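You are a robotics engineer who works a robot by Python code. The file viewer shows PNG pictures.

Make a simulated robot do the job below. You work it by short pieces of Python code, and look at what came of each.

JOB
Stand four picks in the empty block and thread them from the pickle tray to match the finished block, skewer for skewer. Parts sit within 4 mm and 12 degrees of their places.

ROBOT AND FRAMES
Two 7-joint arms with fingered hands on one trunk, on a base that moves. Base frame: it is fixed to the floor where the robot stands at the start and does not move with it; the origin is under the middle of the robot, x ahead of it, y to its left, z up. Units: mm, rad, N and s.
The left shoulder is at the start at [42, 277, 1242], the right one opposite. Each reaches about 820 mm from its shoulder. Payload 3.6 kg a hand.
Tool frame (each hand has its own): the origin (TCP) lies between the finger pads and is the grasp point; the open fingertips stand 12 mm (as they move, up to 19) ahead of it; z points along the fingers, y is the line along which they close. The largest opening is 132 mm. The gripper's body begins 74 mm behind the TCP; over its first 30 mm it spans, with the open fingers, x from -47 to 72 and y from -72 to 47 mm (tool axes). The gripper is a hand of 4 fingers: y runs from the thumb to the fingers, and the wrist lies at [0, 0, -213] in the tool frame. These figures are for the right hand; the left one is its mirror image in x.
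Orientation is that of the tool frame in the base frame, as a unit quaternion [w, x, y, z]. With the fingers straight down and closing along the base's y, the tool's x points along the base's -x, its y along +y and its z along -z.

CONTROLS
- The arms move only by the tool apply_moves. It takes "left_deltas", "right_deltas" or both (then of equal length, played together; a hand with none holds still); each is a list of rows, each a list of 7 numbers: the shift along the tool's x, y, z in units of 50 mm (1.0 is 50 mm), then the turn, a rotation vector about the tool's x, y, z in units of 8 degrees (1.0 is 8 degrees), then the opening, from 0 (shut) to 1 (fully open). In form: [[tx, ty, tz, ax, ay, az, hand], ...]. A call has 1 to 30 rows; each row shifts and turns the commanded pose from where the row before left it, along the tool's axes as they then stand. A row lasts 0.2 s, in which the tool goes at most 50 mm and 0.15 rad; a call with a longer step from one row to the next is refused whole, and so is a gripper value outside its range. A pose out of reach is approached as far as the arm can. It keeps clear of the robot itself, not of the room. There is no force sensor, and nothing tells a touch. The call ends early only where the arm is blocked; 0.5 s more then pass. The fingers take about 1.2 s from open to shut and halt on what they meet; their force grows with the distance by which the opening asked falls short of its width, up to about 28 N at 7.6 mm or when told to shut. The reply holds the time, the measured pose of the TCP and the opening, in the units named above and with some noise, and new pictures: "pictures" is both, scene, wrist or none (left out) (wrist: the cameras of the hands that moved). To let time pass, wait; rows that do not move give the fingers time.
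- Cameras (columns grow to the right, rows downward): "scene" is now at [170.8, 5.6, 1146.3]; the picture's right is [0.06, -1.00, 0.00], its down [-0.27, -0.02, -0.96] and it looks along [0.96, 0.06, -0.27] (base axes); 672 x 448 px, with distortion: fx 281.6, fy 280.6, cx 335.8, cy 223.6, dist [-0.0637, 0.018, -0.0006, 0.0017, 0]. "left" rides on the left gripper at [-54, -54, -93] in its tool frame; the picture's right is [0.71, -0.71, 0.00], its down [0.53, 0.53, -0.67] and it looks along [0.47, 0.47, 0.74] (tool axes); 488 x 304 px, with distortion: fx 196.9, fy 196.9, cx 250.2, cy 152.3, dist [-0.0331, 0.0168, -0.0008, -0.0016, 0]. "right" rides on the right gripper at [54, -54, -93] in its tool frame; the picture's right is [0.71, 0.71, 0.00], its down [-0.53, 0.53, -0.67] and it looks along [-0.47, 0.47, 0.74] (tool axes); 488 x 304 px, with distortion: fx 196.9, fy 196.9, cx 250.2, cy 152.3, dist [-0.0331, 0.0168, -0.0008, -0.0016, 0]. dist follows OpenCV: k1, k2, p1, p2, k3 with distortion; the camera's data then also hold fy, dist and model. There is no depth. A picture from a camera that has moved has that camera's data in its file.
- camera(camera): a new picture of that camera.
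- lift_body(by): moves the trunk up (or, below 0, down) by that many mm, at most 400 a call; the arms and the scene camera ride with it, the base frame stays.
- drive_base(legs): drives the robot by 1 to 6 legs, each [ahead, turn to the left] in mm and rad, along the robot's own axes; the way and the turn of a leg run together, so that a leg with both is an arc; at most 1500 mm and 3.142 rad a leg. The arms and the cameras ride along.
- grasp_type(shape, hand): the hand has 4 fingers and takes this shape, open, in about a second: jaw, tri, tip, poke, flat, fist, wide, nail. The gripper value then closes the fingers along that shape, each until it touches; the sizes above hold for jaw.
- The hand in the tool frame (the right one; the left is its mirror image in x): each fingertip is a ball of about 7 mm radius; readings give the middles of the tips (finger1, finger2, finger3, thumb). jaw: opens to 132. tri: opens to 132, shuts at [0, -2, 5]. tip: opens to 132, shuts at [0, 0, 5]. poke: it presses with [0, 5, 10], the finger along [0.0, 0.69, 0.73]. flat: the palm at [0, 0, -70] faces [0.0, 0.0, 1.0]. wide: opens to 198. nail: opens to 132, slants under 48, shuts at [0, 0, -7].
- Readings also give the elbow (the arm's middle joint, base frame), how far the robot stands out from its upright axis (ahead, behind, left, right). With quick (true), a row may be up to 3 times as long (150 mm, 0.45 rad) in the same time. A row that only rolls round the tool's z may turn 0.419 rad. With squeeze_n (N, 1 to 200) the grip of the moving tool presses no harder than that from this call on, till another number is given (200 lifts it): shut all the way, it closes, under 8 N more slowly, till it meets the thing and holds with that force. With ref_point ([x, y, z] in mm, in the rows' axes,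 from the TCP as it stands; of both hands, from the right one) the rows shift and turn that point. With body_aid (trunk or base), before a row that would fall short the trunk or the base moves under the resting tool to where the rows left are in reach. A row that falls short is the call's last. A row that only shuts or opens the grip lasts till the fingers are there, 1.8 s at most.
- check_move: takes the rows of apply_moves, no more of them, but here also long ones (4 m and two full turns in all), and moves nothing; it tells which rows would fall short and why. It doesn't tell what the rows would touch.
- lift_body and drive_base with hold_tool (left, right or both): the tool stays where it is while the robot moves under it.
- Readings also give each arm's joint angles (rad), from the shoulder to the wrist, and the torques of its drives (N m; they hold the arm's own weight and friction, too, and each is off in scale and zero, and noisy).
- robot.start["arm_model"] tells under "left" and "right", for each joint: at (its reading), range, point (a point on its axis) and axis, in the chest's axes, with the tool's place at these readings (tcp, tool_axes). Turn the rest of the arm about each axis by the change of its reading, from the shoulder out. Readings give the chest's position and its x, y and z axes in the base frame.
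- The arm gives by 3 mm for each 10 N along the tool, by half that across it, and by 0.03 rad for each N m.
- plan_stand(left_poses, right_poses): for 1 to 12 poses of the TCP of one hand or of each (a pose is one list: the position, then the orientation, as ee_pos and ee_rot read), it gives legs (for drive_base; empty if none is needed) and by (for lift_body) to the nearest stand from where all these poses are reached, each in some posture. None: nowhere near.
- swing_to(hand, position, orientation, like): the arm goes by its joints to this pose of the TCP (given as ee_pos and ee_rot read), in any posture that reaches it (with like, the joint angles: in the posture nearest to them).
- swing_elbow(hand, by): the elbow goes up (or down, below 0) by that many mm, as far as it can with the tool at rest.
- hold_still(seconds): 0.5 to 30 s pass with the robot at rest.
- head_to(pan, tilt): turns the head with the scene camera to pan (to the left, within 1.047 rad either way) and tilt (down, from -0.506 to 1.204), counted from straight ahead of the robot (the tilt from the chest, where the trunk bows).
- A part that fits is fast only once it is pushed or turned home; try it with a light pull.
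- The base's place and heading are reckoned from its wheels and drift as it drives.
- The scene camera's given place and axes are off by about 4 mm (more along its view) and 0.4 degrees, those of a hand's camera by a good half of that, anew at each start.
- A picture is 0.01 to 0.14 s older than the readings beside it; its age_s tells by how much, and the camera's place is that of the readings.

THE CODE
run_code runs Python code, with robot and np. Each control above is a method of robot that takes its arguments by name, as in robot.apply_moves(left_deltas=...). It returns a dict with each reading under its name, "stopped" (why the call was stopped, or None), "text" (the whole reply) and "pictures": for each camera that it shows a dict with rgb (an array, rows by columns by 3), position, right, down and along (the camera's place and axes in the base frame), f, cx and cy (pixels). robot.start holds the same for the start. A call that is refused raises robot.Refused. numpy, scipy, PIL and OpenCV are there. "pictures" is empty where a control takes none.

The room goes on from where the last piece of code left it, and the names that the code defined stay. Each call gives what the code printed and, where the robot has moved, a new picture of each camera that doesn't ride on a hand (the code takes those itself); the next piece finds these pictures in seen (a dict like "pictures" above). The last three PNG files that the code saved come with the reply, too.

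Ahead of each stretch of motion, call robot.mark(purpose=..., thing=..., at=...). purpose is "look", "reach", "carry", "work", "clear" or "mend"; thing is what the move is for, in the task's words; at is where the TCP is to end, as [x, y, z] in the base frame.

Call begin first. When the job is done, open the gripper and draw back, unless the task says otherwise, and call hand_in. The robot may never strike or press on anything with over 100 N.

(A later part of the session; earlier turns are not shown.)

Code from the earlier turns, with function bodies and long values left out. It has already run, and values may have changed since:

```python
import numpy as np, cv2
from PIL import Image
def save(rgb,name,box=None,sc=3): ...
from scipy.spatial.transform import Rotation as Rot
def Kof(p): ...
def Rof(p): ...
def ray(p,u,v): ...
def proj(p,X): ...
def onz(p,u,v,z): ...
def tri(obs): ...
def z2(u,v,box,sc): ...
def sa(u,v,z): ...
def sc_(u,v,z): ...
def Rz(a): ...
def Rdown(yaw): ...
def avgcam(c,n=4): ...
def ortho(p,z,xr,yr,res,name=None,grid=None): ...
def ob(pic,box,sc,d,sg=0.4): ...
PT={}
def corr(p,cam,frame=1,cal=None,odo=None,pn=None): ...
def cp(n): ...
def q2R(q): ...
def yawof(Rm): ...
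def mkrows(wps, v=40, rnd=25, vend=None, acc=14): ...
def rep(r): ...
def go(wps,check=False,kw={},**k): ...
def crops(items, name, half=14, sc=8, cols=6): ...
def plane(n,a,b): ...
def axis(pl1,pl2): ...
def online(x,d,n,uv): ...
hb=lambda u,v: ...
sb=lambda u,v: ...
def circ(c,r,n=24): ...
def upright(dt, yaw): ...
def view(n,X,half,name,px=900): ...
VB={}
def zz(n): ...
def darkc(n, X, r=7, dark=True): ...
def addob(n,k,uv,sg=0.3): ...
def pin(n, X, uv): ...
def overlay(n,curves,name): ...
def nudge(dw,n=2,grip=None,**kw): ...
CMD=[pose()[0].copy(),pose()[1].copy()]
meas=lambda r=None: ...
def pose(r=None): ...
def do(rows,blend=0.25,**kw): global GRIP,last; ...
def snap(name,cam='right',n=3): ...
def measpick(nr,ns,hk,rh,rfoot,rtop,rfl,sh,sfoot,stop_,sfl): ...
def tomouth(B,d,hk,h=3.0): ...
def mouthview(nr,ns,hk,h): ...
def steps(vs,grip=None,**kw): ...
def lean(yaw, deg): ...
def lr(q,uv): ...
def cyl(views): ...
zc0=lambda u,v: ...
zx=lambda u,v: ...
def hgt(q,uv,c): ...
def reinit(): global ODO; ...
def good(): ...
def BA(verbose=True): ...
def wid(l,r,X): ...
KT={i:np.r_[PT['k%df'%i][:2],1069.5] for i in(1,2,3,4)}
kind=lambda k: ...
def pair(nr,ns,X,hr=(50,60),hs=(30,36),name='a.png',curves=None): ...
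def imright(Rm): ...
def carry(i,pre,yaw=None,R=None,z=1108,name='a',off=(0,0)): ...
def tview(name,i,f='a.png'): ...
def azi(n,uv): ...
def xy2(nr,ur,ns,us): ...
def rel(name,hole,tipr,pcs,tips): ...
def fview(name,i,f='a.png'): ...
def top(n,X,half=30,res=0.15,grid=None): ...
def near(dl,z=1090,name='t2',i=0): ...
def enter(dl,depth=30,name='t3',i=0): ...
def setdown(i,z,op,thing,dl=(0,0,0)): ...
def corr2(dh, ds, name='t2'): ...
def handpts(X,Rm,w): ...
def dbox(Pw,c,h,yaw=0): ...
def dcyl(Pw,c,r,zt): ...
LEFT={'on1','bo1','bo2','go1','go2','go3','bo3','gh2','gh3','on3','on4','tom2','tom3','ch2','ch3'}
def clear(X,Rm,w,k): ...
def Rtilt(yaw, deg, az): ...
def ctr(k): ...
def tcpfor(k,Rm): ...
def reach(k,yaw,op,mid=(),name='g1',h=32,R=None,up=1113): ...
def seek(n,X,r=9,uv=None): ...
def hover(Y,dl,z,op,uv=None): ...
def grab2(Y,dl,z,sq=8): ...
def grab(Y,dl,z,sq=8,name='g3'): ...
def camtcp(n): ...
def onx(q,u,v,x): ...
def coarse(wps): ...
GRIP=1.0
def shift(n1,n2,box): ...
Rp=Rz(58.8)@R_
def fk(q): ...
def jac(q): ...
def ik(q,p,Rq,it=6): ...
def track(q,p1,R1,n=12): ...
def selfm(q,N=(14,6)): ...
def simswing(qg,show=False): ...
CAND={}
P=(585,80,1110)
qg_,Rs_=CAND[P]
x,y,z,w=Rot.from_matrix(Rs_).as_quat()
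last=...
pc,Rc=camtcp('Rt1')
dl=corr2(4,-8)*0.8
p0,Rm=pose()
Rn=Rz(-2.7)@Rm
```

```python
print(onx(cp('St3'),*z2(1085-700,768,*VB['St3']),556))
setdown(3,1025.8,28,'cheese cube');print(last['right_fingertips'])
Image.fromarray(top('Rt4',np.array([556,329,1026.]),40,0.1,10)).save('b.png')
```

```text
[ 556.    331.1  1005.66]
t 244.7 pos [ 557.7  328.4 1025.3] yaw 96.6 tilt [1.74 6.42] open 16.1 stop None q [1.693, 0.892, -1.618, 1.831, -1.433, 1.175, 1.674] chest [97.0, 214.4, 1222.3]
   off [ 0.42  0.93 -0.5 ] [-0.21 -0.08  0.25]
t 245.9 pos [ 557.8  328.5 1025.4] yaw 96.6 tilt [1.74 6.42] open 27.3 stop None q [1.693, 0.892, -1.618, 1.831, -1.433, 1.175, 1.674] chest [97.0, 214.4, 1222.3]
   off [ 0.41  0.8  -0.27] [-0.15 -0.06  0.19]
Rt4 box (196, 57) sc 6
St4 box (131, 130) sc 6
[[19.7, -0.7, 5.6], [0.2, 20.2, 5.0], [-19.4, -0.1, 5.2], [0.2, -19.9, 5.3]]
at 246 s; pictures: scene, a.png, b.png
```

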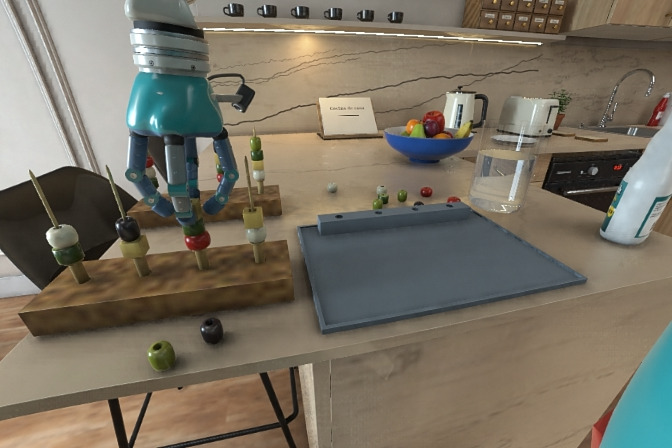

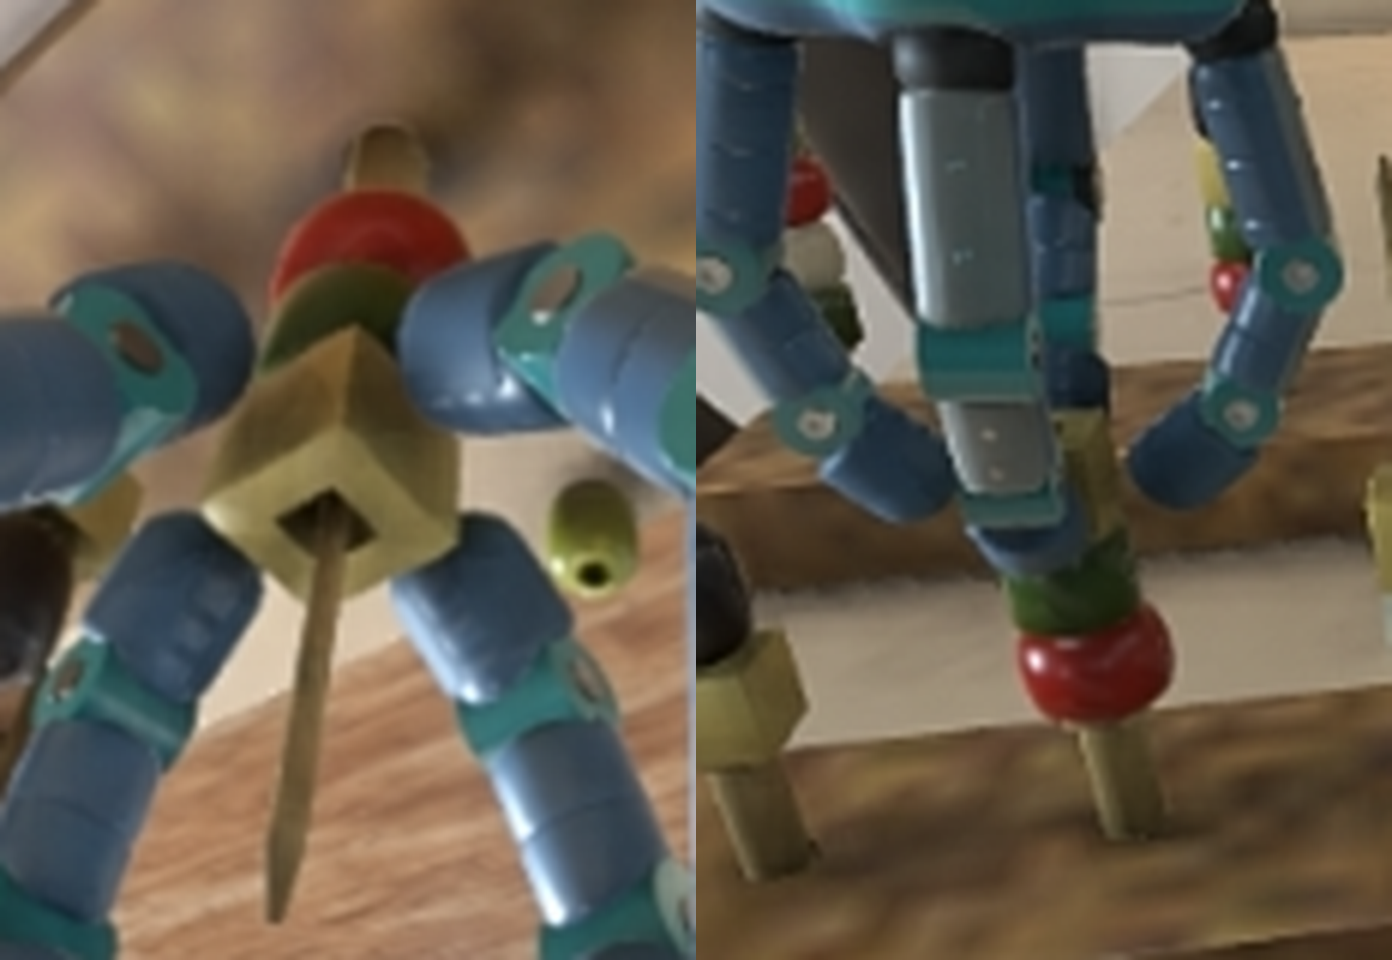

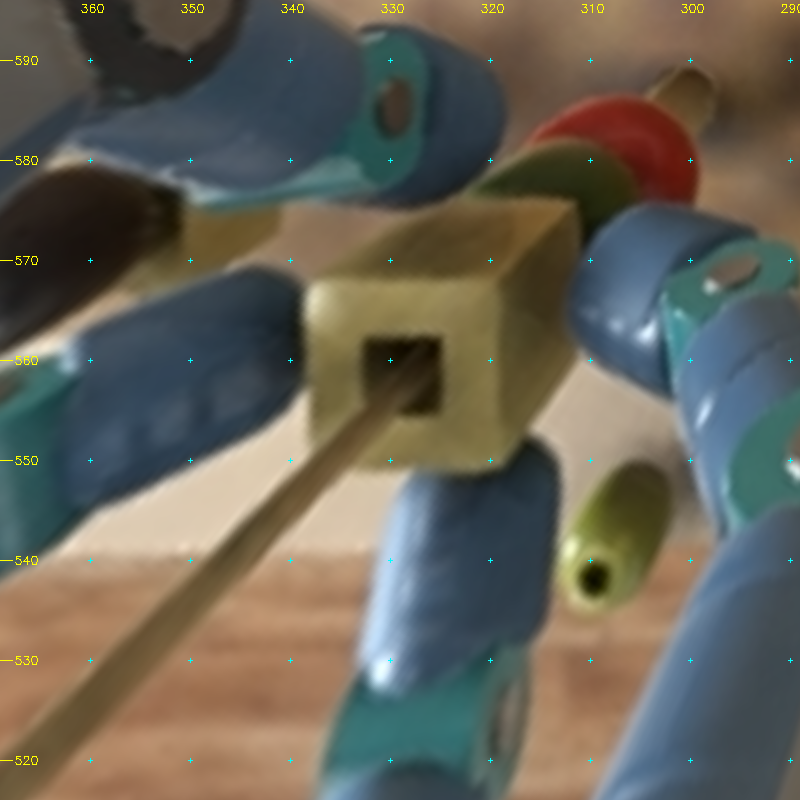

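```python
def do(rows,blend=0.25,**kw):
    global last,GRIP
    for i in range(0,len(rows),30):
        ch=rows[i:i+30]
        r=robot.apply_moves(right_deltas=ch,**kw);last=r;GRIP=ch[-1][6]
        for q in ch:
            CMD[0]=CMD[0]+CMD[1]@np.array(q[:3])*50;CMD[1]=CMD[1]@Rot.from_rotvec(np.radians(8)*np.array(q[3:6])).as_matrix()
        if r['stopped'] or 'out of reach' in r['text']:
            CMD[0],CMD[1]=meas();rep(last);raise RuntimeError([l for l in r['text'].split('\n') if 'reach' in l or 'block' in l or 'stop' in l])
    p,Rm=meas();e=p-CMD[0];er=Rot.from_matrix(Rm@CMD[1].T).as_rotvec()
    CMD[0]=CMD[0]+blend*e;CMD[1]=Rot.from_rotvec(blend*er).as_matrix()@CMD[1]
    rep(last);print('   off',e,np.degrees(er));return last
for k,op,dz in(('gh3',33,1),('go2',31,5),('on4',35,3.5),('tom2',38,2.5),('tom3',36,2.5),('go1',31,5),('bo2',29,5)):
    print(k,PT[k].round(1))
    for y in range(10,100,12):print('  ',y,clear(PT[k]-[0,0,dz],Rdown(y),op,k))
```

```text
gh3 [789.2  15.1 923.3]
   10 {'go3': -6.8, 'on4': 3.3, 'counter': 3.6, 'go2': 15.8}
   22 {'go3': 0.3, 'counter': 3.6, 'go2': 9.8, 'on4': 10.6}
   34 {'go2': 2.3, 'counter': 3.6, 'go3': 8.1, 'on4': 10.1}
   46 {'go2': -3.9, 'on4': 2.9, 'counter': 3.6, 'go3': 12.1}
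   58 {'go2': -5.8, 'on4': -3.5, 'counter': 3.6, 'go3': 4.5}
   70 {'on4': -7.1, 'go3': -3.1, 'go2': -2.4, 'counter': 3.6}
   82 {'go3': -8.0, 'on4': -5.6, 'counter': 3.6, 'go2': 4.3}
   94 {'go3': -8.1, 'on4': -0.1, 'counter': 3.6, 'go2': 12.0}
go2 [748.6  42.2 929.7]
   10 {'counter': 6.0, 'rack': 12.2, 'rim': 13.6, 'gh3': 15.3}
   22 {'counter': 6.0, 'gh3': 10.0, 'rack': 14.2, 'rim': 14.9}
   34 {'gh3': 3.9, 'counter': 6.0, 'rim': 17.4, 'rack': 17.8}
   46 {'gh3': -0.1, 'counter': 6.0, 'rim': 21.0, 'tray': 22.7}
   58 {'gh3': -1.0, 'counter': 6.0, 'rim': 17.3, 'rack': 17.8}
   70 {'gh3': 0.7, 'counter': 6.0, 'rack': 14.2, 'rim': 14.9}
   82 {'gh3': 5.5, 'counter': 6.0, 'rack': 12.2, 'rim': 13.6}
   94 {'counter': 6.0, 'rack': 11.8, 'gh3': 11.9, 'rim': 13.4}
on4 [835.3   0.7 926.7]
   10 {'counter': 4.5, 'gh3': 4.9, 'go3': 7.5, 'tom2': 47.5}
   22 {'go3': 2.0, 'counter': 4.5, 'gh3': 12.1, 'tom2': 54.0}
   34 {'go3': 0.2, 'counter': 4.5, 'gh3': 11.6, 'go2': 46.7}
   46 {'go3': 3.3, 'counter': 4.5, 'gh3': 4.5, 'go2': 40.9}
   58 {'gh3': -1.3, 'counter': 4.5, 'go3': 9.5, 'go2': 37.5}
   70 {'gh3': -3.3, 'counter': 4.5, 'go3': 17.1, 'go2': 37.4}
   82 {'gh3': -2.6, 'counter': 4.5, 'go3': 18.7, 'go2': 40.5}
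   94 {'gh3': 1.6, 'counter': 4.5, 'go3': 11.0, 'tom2': 44.9}
tom2 [806.6 -96.7 925.2]
   10 {'jug': -14.3, 'counter': 4.0, 'go3': 12.1, 'tom3': 15.6}
   22 {'jug': -9.9, 'counter': 4.0, 'go3': 12.2, 'tom3': 14.2}
   34 {'jug': 1.8, 'counter': 4.0, 'tom3': 16.2, 'go3': 16.2}
   46 {'counter': 4.0, 'jug': 17.7, 'tom3': 21.2, 'go3': 22.9}
   58 {'counter': 4.0, 'tom3': 28.1, 'go3': 30.9, 'jug': 35.3}
   70 {'counter': 4.0, 'go3': 26.2, 'tom3': 30.4, 'jug': 37.9}
   82 {'counter': 4.0, 'go3': 18.9, 'tom3': 23.2, 'on4': 40.8}
   94 {'counter': 4.0, 'go3': 13.5, 'tom3': 17.5, 'jug': 43.3}
tom3 [ 737.3 -123.1  925. ]
   10 {'jug': -29.2, 'rim': 2.3, 'counter': 3.8, 'tray': 4.6}
   22 {'jug': -47.2, 'rim': 3.3, 'counter': 3.8, 'tray': 5.5}
   34 {'jug': -63.8, 'counter': 3.8, 'rim': 5.1, 'tray': 7.3}
   46 {'jug': -56.5, 'counter': 3.8, 'rack': 7.5, 'rim': 8.0}
   58 {'jug': -38.7, 'rack': 2.3, 'counter': 3.8, 'rim': 5.1}
   70 {'jug': -20.7, 'rack': -0.7, 'rim': 3.3, 'counter': 3.8}
   82 {'jug': -15.1, 'rim': 2.3, 'counter': 3.8, 'rack': 4.4}
   94 {'jug': -13.1, 'rim': 2.1, 'counter': 3.8, 'tray': 4.4}
go1 [451.1 352.4 929.2]
   10 {'bo2': -0.3, 'counter': 5.5, 'block': 9.9, 'tray': 104.1}
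   22 {'bo2': -4.9, 'counter': 5.5, 'block': 12.1, 'tray': 106.4}
   34 {'bo2': -5.1, 'counter': 5.5, 'block': 16.0, 'tray': 110.5}
   46 {'bo2': -0.5, 'counter': 5.5, 'block': 21.4, 'tray': 111.3}
   58 {'counter': 5.5, 'bo2': 6.1, 'block': 15.9, 'tray': 112.2}
   70 {'counter': 5.5, 'block': 12.0, 'bo2': 13.2, 'tray': 108.2}
   82 {'counter': 5.5, 'block': 9.8, 'bo2': 9.9, 'tray': 104.7}
   94 {'bo2': 2.9, 'counter': 5.5, 'block': 9.4, 'tray': 103.7}
bo2 [473.2 311.3 929.1]
   10 {'block': -8.2, 'go1': 0.1, 'counter': 5.4, 'tray': 67.0}
   22 {'block': -6.7, 'go1': -4.0, 'counter': 5.4, 'tray': 69.0}
   34 {'go1': -4.1, 'block': -3.0, 'counter': 5.4, 'tray': 72.4}
   46 {'go1': -0.1, 'block': 1.4, 'counter': 5.4, 'tray': 77.2}
   58 {'block': -3.1, 'counter': 5.4, 'go1': 6.3, 'tray': 72.5}
   70 {'block': -6.8, 'counter': 5.4, 'go1': 13.2, 'tray': 68.9}
   82 {'block': -8.2, 'counter': 5.4, 'go1': 10.0, 'tray': 67.0}
   94 {'block': -8.2, 'go1': 3.2, 'counter': 5.4, 'tray': 66.6}
at 246 s; pictures: none, as the robot has not moved
```

```python
X=PT['tom2'];robot.mark(purpose='reach',thing='cherry tomato',at=[float(X[0]),float(X[1]),922.])
ok=reach('tom2',76,40,mid=[((630,255,1110),90,34,40)])
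if ok:Y,dl=seek('Rg1',X);print(Y,dl)
```

```text
t 250.8 pos [805.5 -96.1 955.6] yaw 75.9 tilt [0.29 0.37] open 39.4 stop None q [1.258, 1.457, -1.681, 1.096, -1.169, 1.183, 0.595] chest [95.5, 214.7, 1220.6]
   off [-1.63  0.3  -1.64] [ 0.37 -0.29 -0.13]
22 [[26.9, 0.7, 5.3], [-0.4, 27.6, 6.0], [-27.5, -0.4, 5.4], [0.6, -26.5, 5.7]]
Rg1 box (199, 56) sc 7
Sg1 box (397, 151) sc 11
[807.   -97.73 925.24] [ 1.99 -1.36 -0.  ]
at 251 s; pictures: scene, a.png
```

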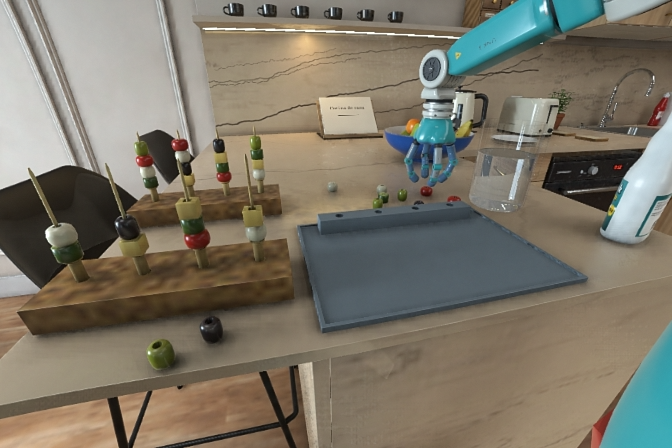

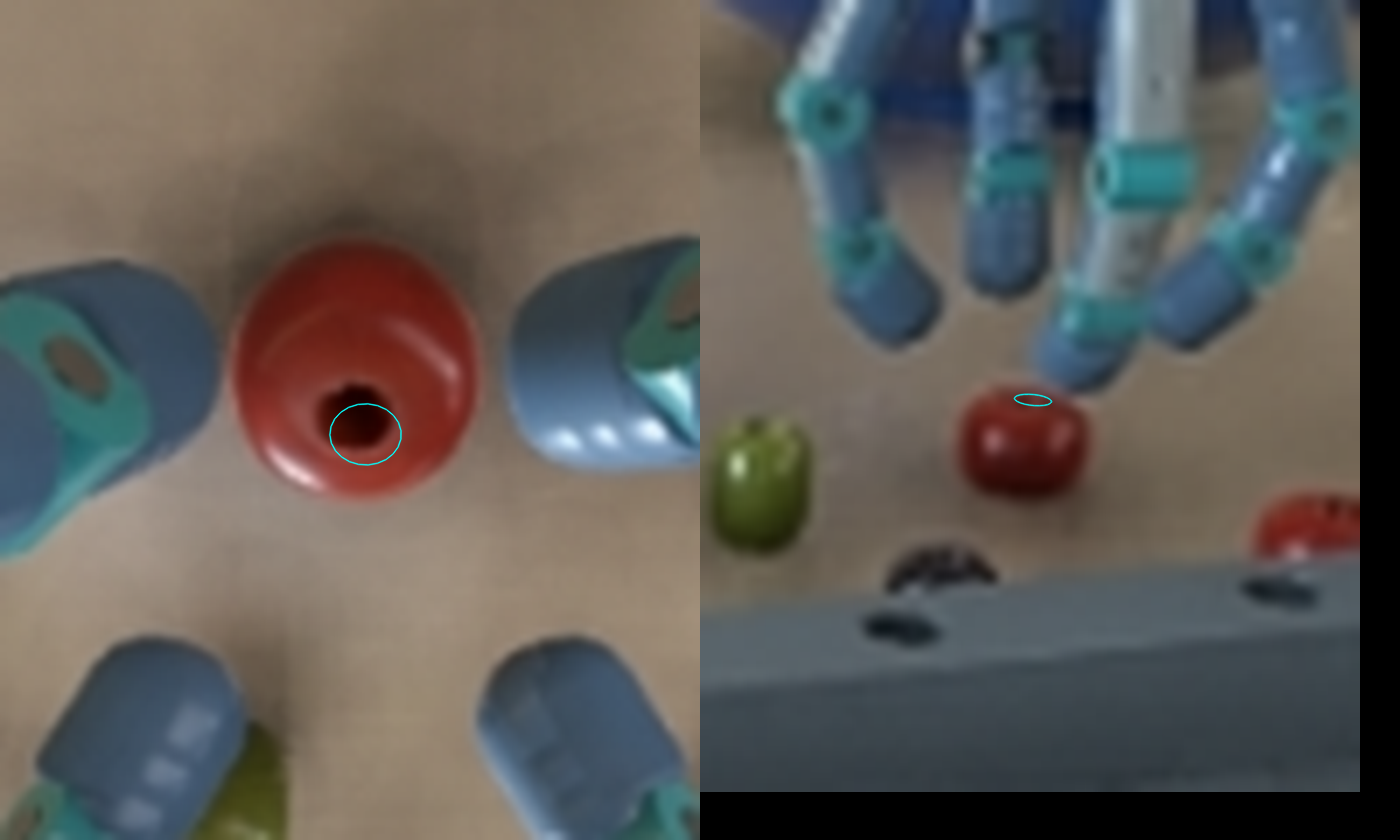

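```python
def seek(n,X,r=9,uv=None):
    uv=darkc(n,X,r) if uv is None else uv
    Y=onz(cp(n),*uv,X[2]);pm,Rm=camtcp(n)
    return Y,(Y-pm-Rm@[0.42,0.42,5])*[1,1,0]
Y,dl=seek('Rg1',PT['tom2']);print(Y,dl)
grab(Y,dl,921.8)
```

```text
[807.   -97.73 925.24] [ 1.36 -1.   -0.  ]
t 252.1 pos [807.8 -96.  923. ] yaw 75.9 tilt [0.29 0.37] open 39.7 stop None q [1.227, 1.398, -1.747, 1.038, -1.112, 1.107, 0.559] chest [96.5, 214.2, 1221.4]
   off [0.33 1.22 1.2 ] [ 0.28 -0.22 -0.1 ]
t 253.4 pos [807.4 -95.8 923.1] yaw 75.9 tilt [0.38 0.44] open 20.3 stop None q [1.229, 1.4, -1.747, 1.038, -1.112, 1.107, 0.559] chest [97.0, 214.4, 1221.3]
   off [-0.16  1.11  1.  ] [ 0.28 -0.25 -0.07]
[[17.9, -0.3, 5.2], [0.2, 17.6, 5.3], [-16.3, -0.2, 5.4], [-0.3, -16.2, 5.0]]
Rg2 box (204, 87) sc 7
Rg3 box (205, 86) sc 7
at 253 s; pictures: scene, a.png
```

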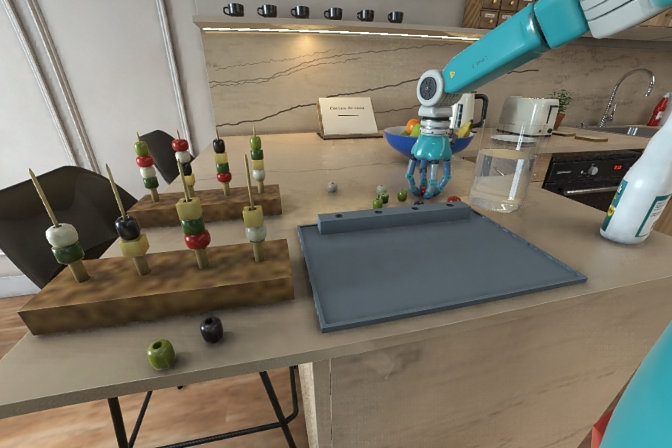

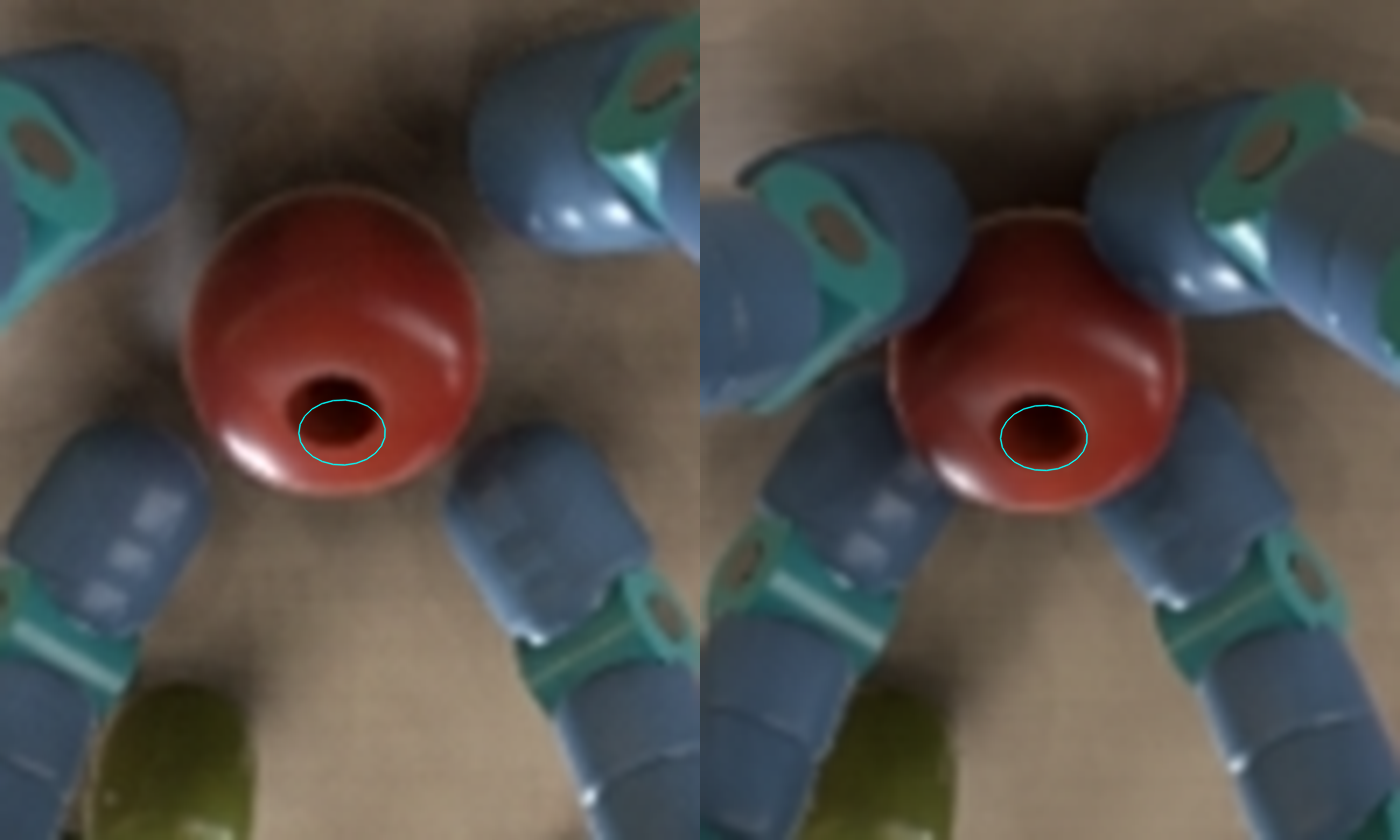

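```python
LEFT.discard('tom2');p0,_=pose()
robot.mark(purpose='carry',thing='cherry tomato',at=[553.,462.,1027.])
ok=carry(1,[(p0+[0,0,42],None,None,13),((735,60,1040),78,None,38),((630,260,1122),80,None,40)],yaw=80,name='t1',z=1111)
if ok:tview('t1',1)
```

```text
t 258.5 pos [ 554.9  463.2 1109.9] yaw 80.0 tilt [-0.4   0.12] open 20.9 stop None q [1.861, 0.398, -1.545, 1.049, -1.182, 1.503, 1.707] chest [95.9, 214.4, 1224.2]
   off [ 1.07  1.25 -1.1 ] [0.12 0.4  0.02]
[[16.5, 0.0, 4.0], [0.2, 17.6, 5.3], [-15.3, -0.3, 4.5], [0.9, -15.0, 5.4]]
Rt1 box (215, 74) sc 10
St1 box (-16, 102) sc 10
at 259 s; pictures: scene, a.png
```

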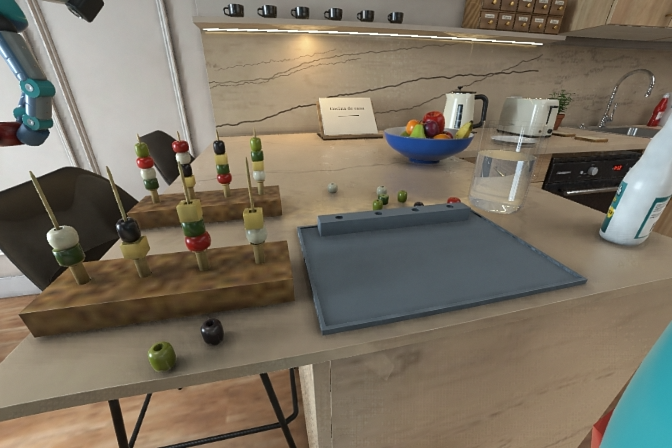

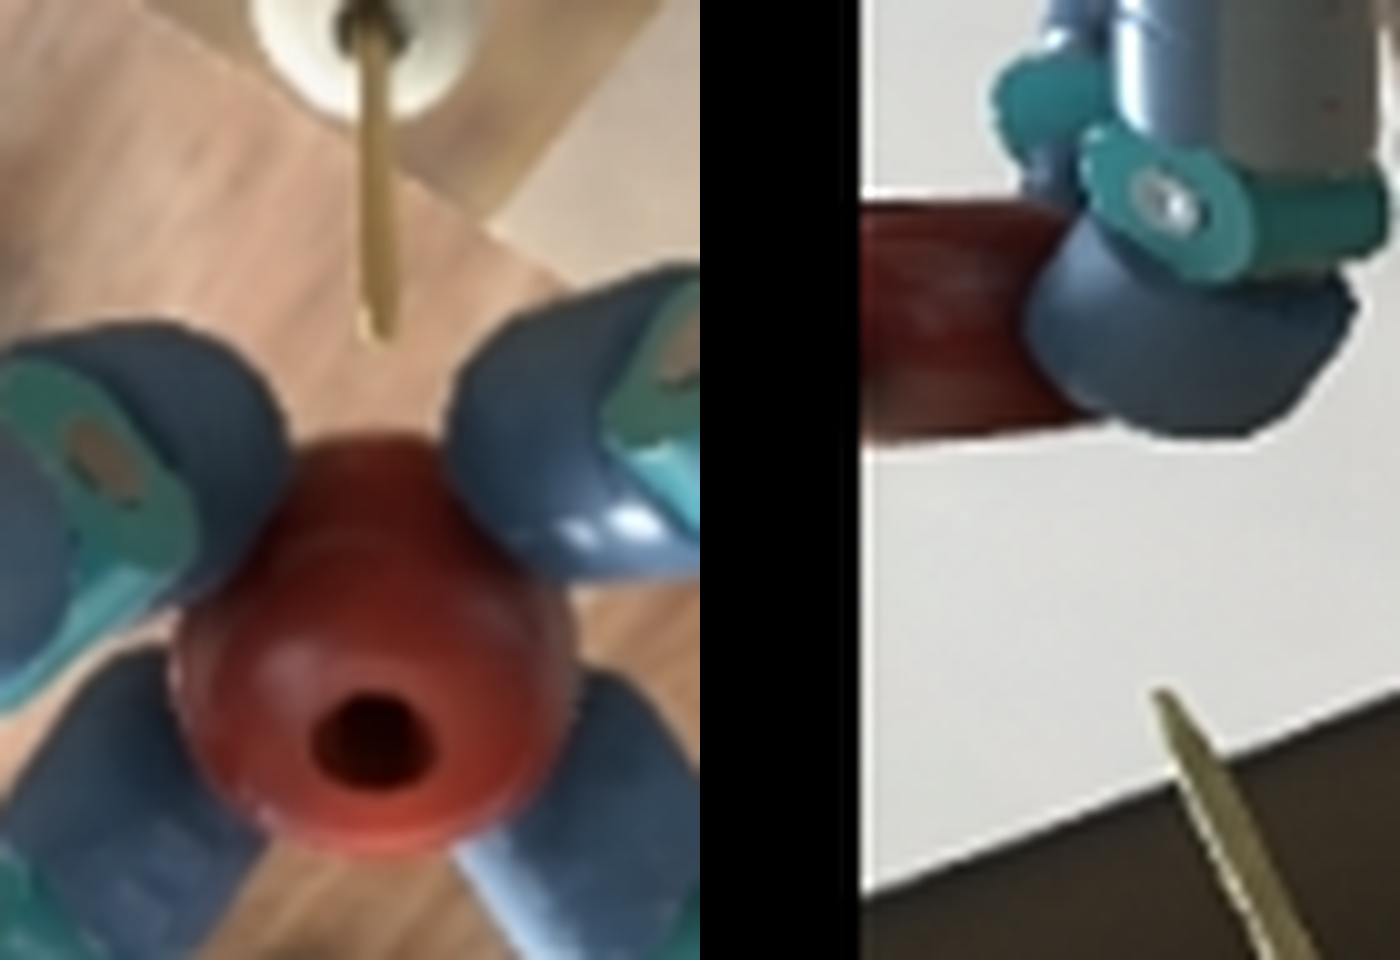

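```python
dl=rel('t1',(374,742),(376,345),(967,325),(1160,690));print(camtcp('Rt1')[0])
near(dl,1091)
```

```text
piece [553.72 463.01] z(hand top, scene mid) [1114.73 1102.45] tip [553.6  462.04] [1069.16 1069.53] piece-tcp(tool) [ 0.39  1.16 -4.82] shift [-0.12 -0.97]
[ 555.24  463.86 1111.11]
t 259.8 pos [ 554.5  462.7 1091.6] yaw 79.9 tilt [-0.25 -0.06] open 20.9 stop None q [1.833, 0.401, -1.557, 1.08, -1.199, 1.468, 1.723] chest [95.8, 214.4, 1224.3]
   off [0.28 1.13 0.6 ] [-0.09  0.15 -0.07]
Rt2 box (214, 76) sc 10
St2 box (-6, 122) sc 10
at 260 s; pictures: scene, a.png
```

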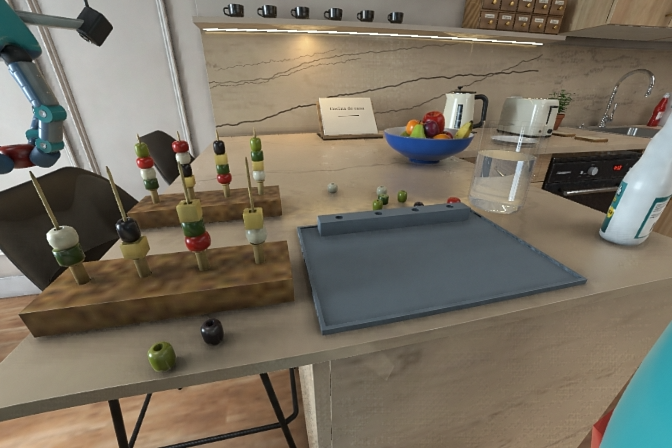

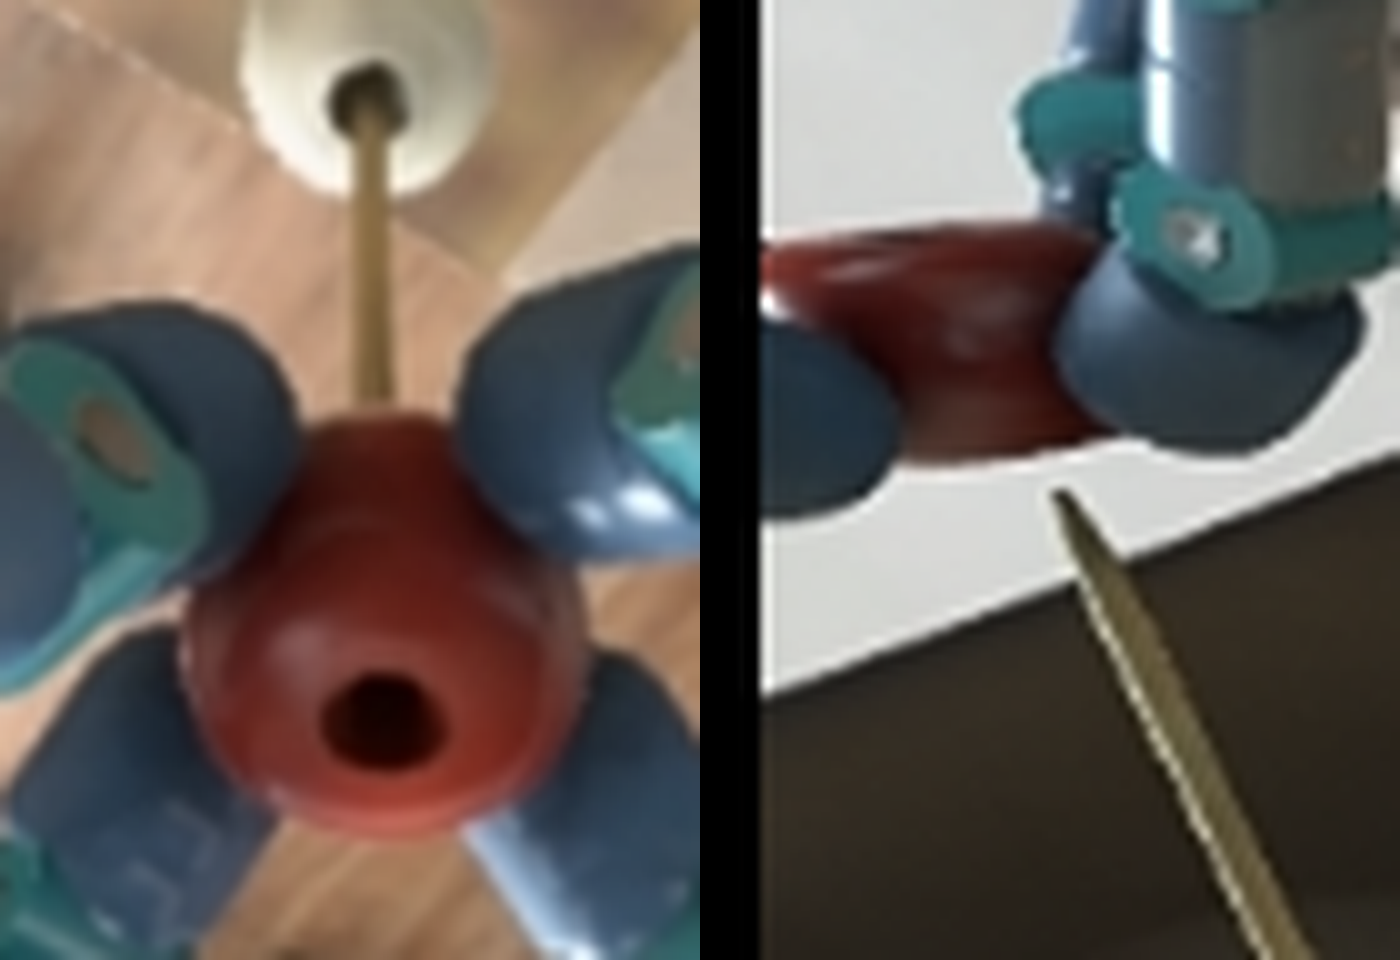

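```python
dl=corr2(-4,40)*0.9;p0,Rm=pose()
go([(p0+dl+[0,0,-0.5],None,None,2),(p0+dl+[0,0,-3],None,None,2),(p0+dl+[0,0,-9],None,None,4),(p0+dl+[0,0,-31],None,None,7)],acc=4,rnd=1)
snap('Rt3');snap('St3','scene',4);tview('t3',1)
```

```text
shift [ 1.63 -1.91  0.  ]
t 261.9 pos [ 554.8  460.3 1059. ] yaw 80.0 tilt [-0.25 -0.06] open 20.8 stop None q [1.785, 0.4, -1.581, 1.112, -1.23, 1.414, 1.737] chest [95.8, 214.4, 1224.3]
   off [-0.96  0.17 -1.15] [-0.07  0.11  0.03]
Rt3 box (214, 77) sc 10
St3 box (13, 154) sc 10
at 262 s; pictures: scene, a.png
```

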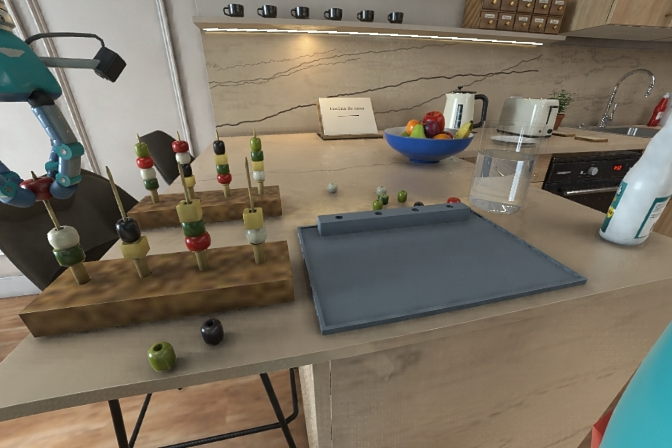

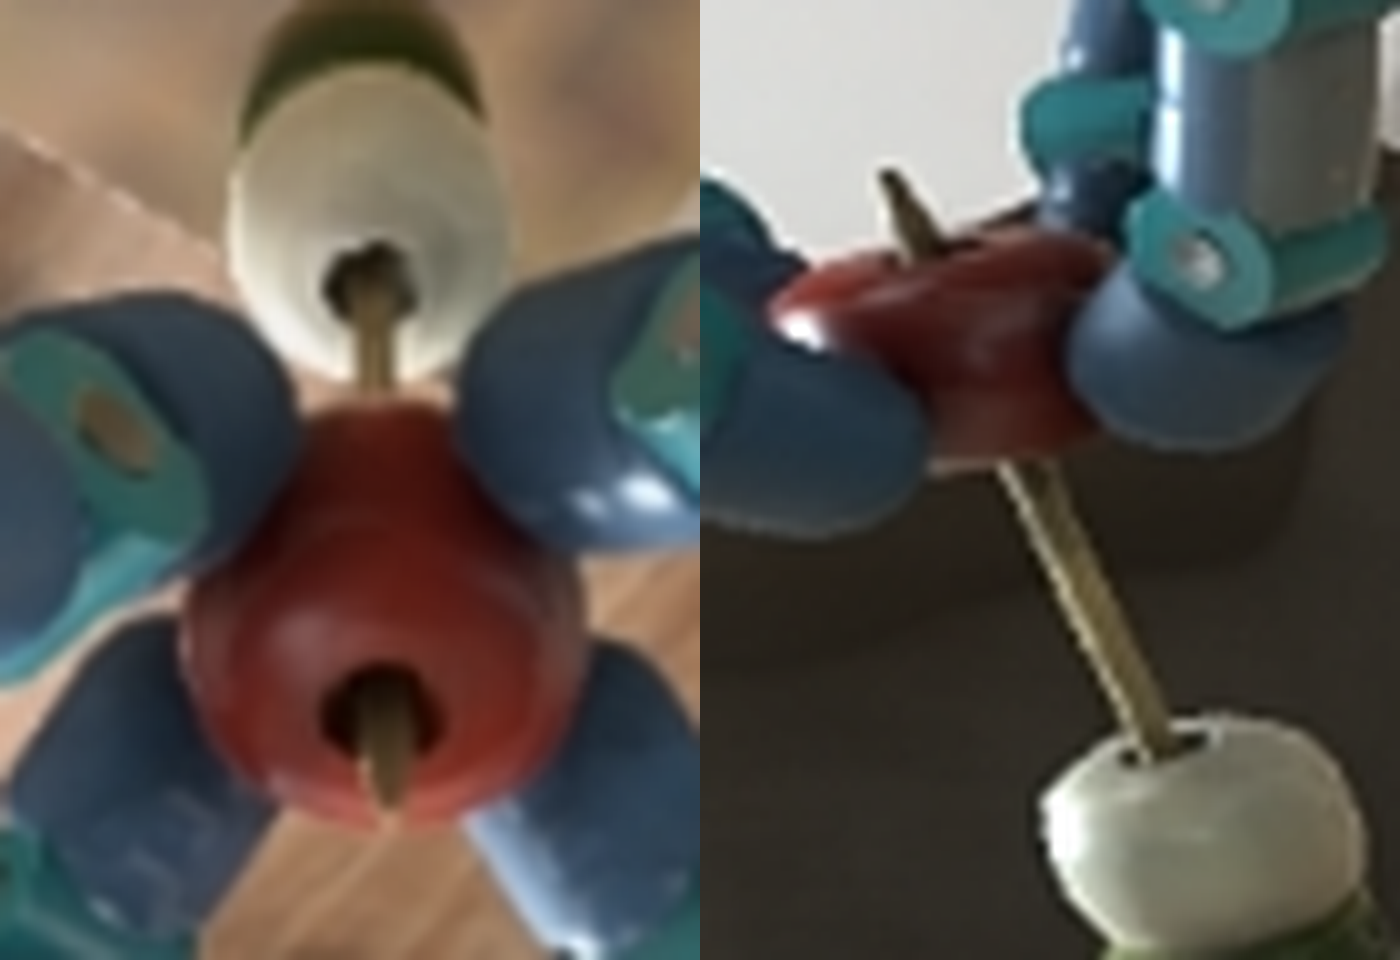

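```python
def gap(i,a,b,n='St3'):
    za,zb=[onx(cp(n),*z2(u-700,v,*VB[n]),KT[i][0])[2] if False else None for u,v in(a,b)]
    q=cp(n);zs=np.arange(960,1100,0.1);V=np.array([proj(q,np.r_[KT[i][:2],z])[1] for z in zs])
    f=lambda uv:zs[np.argmin(abs(V-z2(uv[0]-700,uv[1],*VB[n])[1]))]
    za,zb=f(a),f(b);print('piece top',za,'stack top',zb,'tcp',pose()[0][2]);return za-zb
g=gap(1,(930,252),(1165,748));z=pose()[0][2]-(g-19.5)+0.5;print(z)
setdown(1,float(np.clip(z,1025.5,1029)),34,'cherry tomato')
```

```text
piece top 1061.8000000000231 stack top 1009.0000000000111 tcp 1059.8625000000002
1027.0624999999882
t 263.2 pos [ 555.3  459.5 1027.7] yaw 80.0 tilt [-0.25 -0.06] open 20.8 stop None q [1.74, 0.38, -1.604, 1.114, -1.26, 1.365, 1.744] chest [95.8, 214.4, 1224.3]
   off [-0.22 -0.67  0.64] [-0.05  0.08  0.03]
t 264.4 pos [ 555.6  459.4 1027.5] yaw 79.9 tilt [-0.25 -0.06] open 33.6 stop None q [1.74, 0.38, -1.604, 1.114, -1.26, 1.363, 1.744] chest [95.8, 214.4, 1224.2]
   off [ 0.14 -0.61  0.28] [-0.04  0.06 -0.07]
Rt4 box (193, 56) sc 6
St4 box (-3, 143) sc 6
at 264 s; pictures: scene, a.png
```

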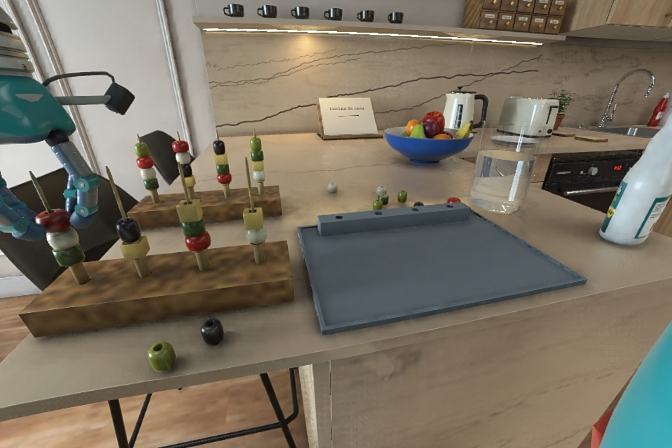

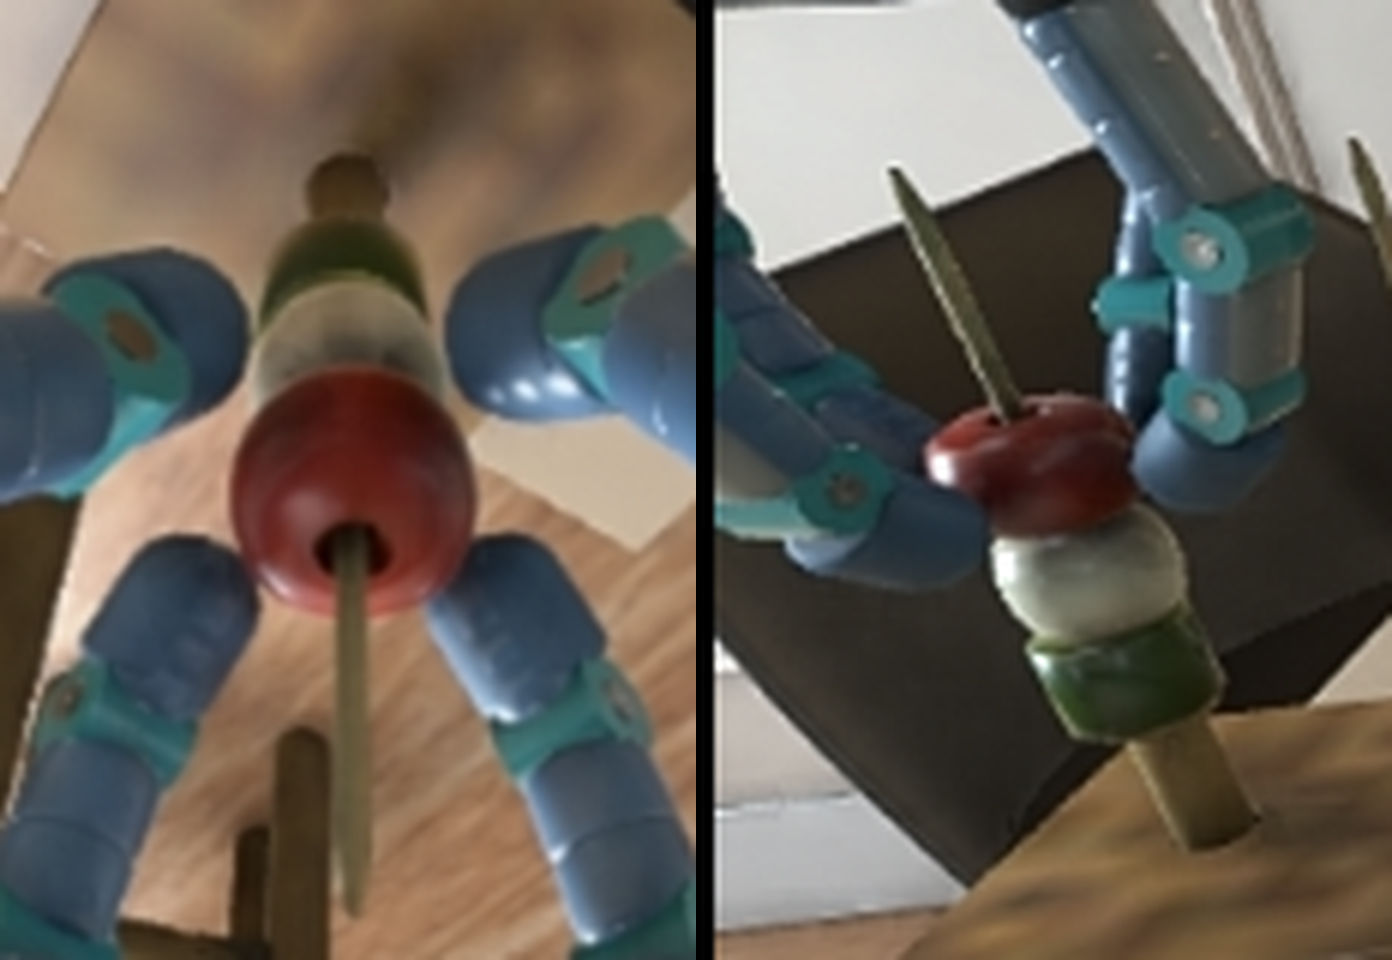

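```python
X=PT['go1'];robot.mark(purpose='reach',thing='green olive',at=[float(X[0]),float(X[1]),924.])
ok=reach('go1',74,32,mid=[((462,372,1106),76,32,34)])
if ok:Y,dl=seek('Rg1',X);print(Y,dl)
```

```text
t 267.8 pos [451.1 352.  962.1] yaw 74.0 tilt [-0.02 -0.16] open 31.5 stop None q [1.726, 0.593, -1.744, 1.876, -1.473, 1.108, 2.389] chest [95.7, 214.4, 1223.9]
   off [-0.56 -0.66  0.94] [-0.16  0.02 -0.01]
15 [[23.1, -0.1, 4.5], [-0.6, 22.6, 5.2], [-23.2, -0.2, 4.8], [0.5, -23.6, 6.5]]
Rg1 box (201, 54) sc 7
Sg1 box (128, 311) sc 11
[451.56 353.56 929.16] [ 0.3   0.32 -0.  ]
at 268 s; pictures: scene, a.png
```

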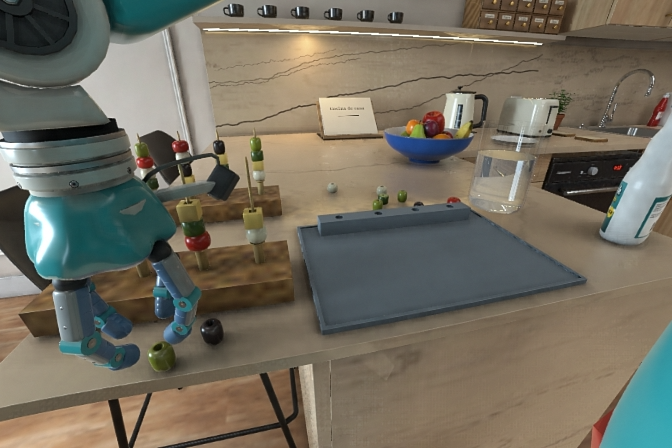

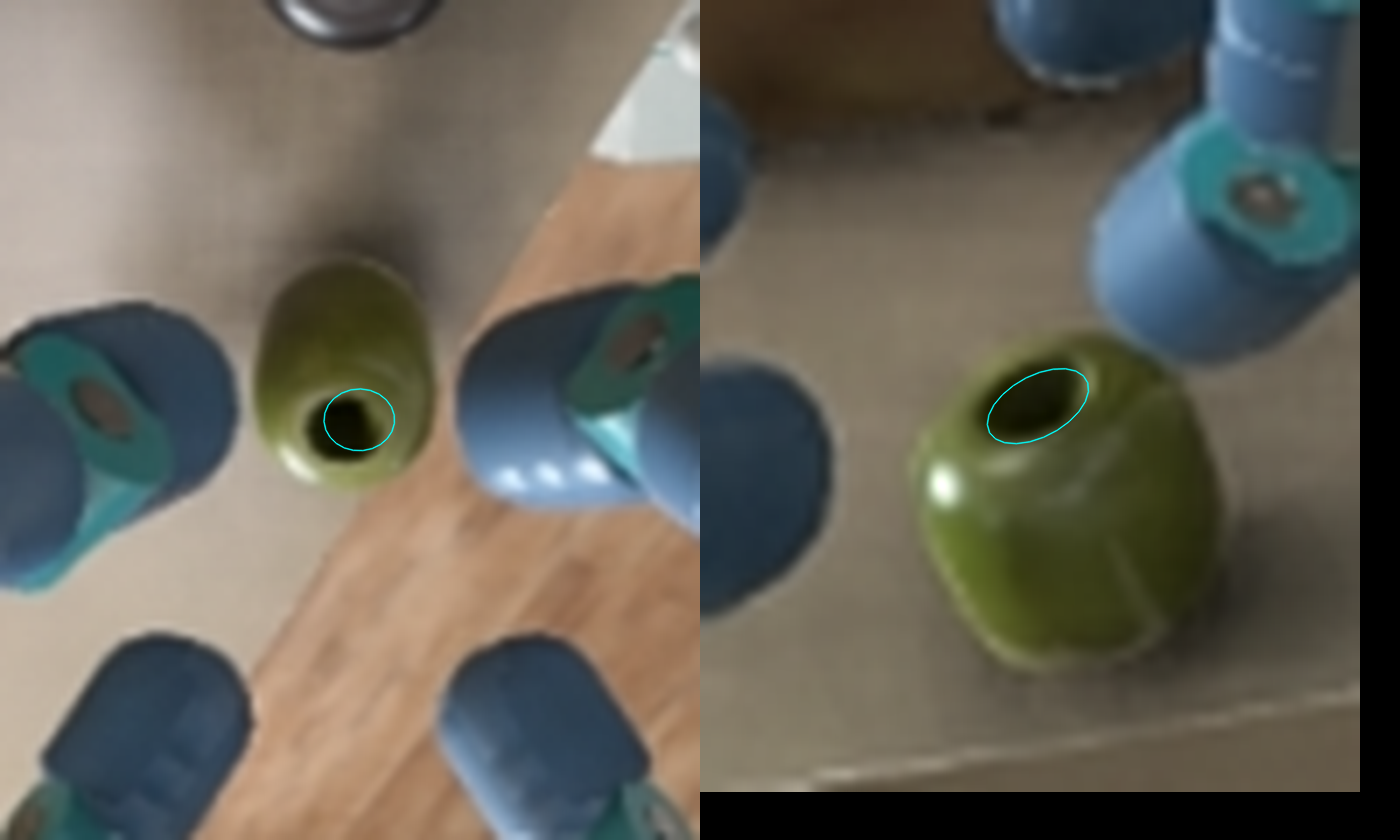

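```python
grab(Y,dl+[0.2,0.2,0],923.6)
```

```text
t 269.2 pos [451.6 350.6 923.5] yaw 74.0 tilt [-0.02 -0.16] open 31.5 stop None q [1.684, 0.552, -1.803, 1.845, -1.531, 1.047, 2.403] chest [96.8, 213.1, 1220.4]
   off [-0.21 -2.17 -0.1 ] [-0.12  0.02 -0.01]
t 270.6 pos [452.1 350.2 923.6] yaw 74.0 tilt [ 0.07 -0.09] open 13.6 stop None q [1.684, 0.553, -1.805, 1.847, -1.531, 1.047, 2.403] chest [96.7, 213.2, 1220.4]
   off [ 0.34 -2.02  0.02] [-0.02 -0.08 -0.  ]
[[12.3, 0.3, 4.9], [-0.7, 14.8, 4.6], [-13.7, 0.3, 5.0], [0.4, -12.3, 5.6]]
Rg2 box (196, 92) sc 7
Rg3 box (197, 93) sc 7
at 271 s; pictures: scene, a.png
```

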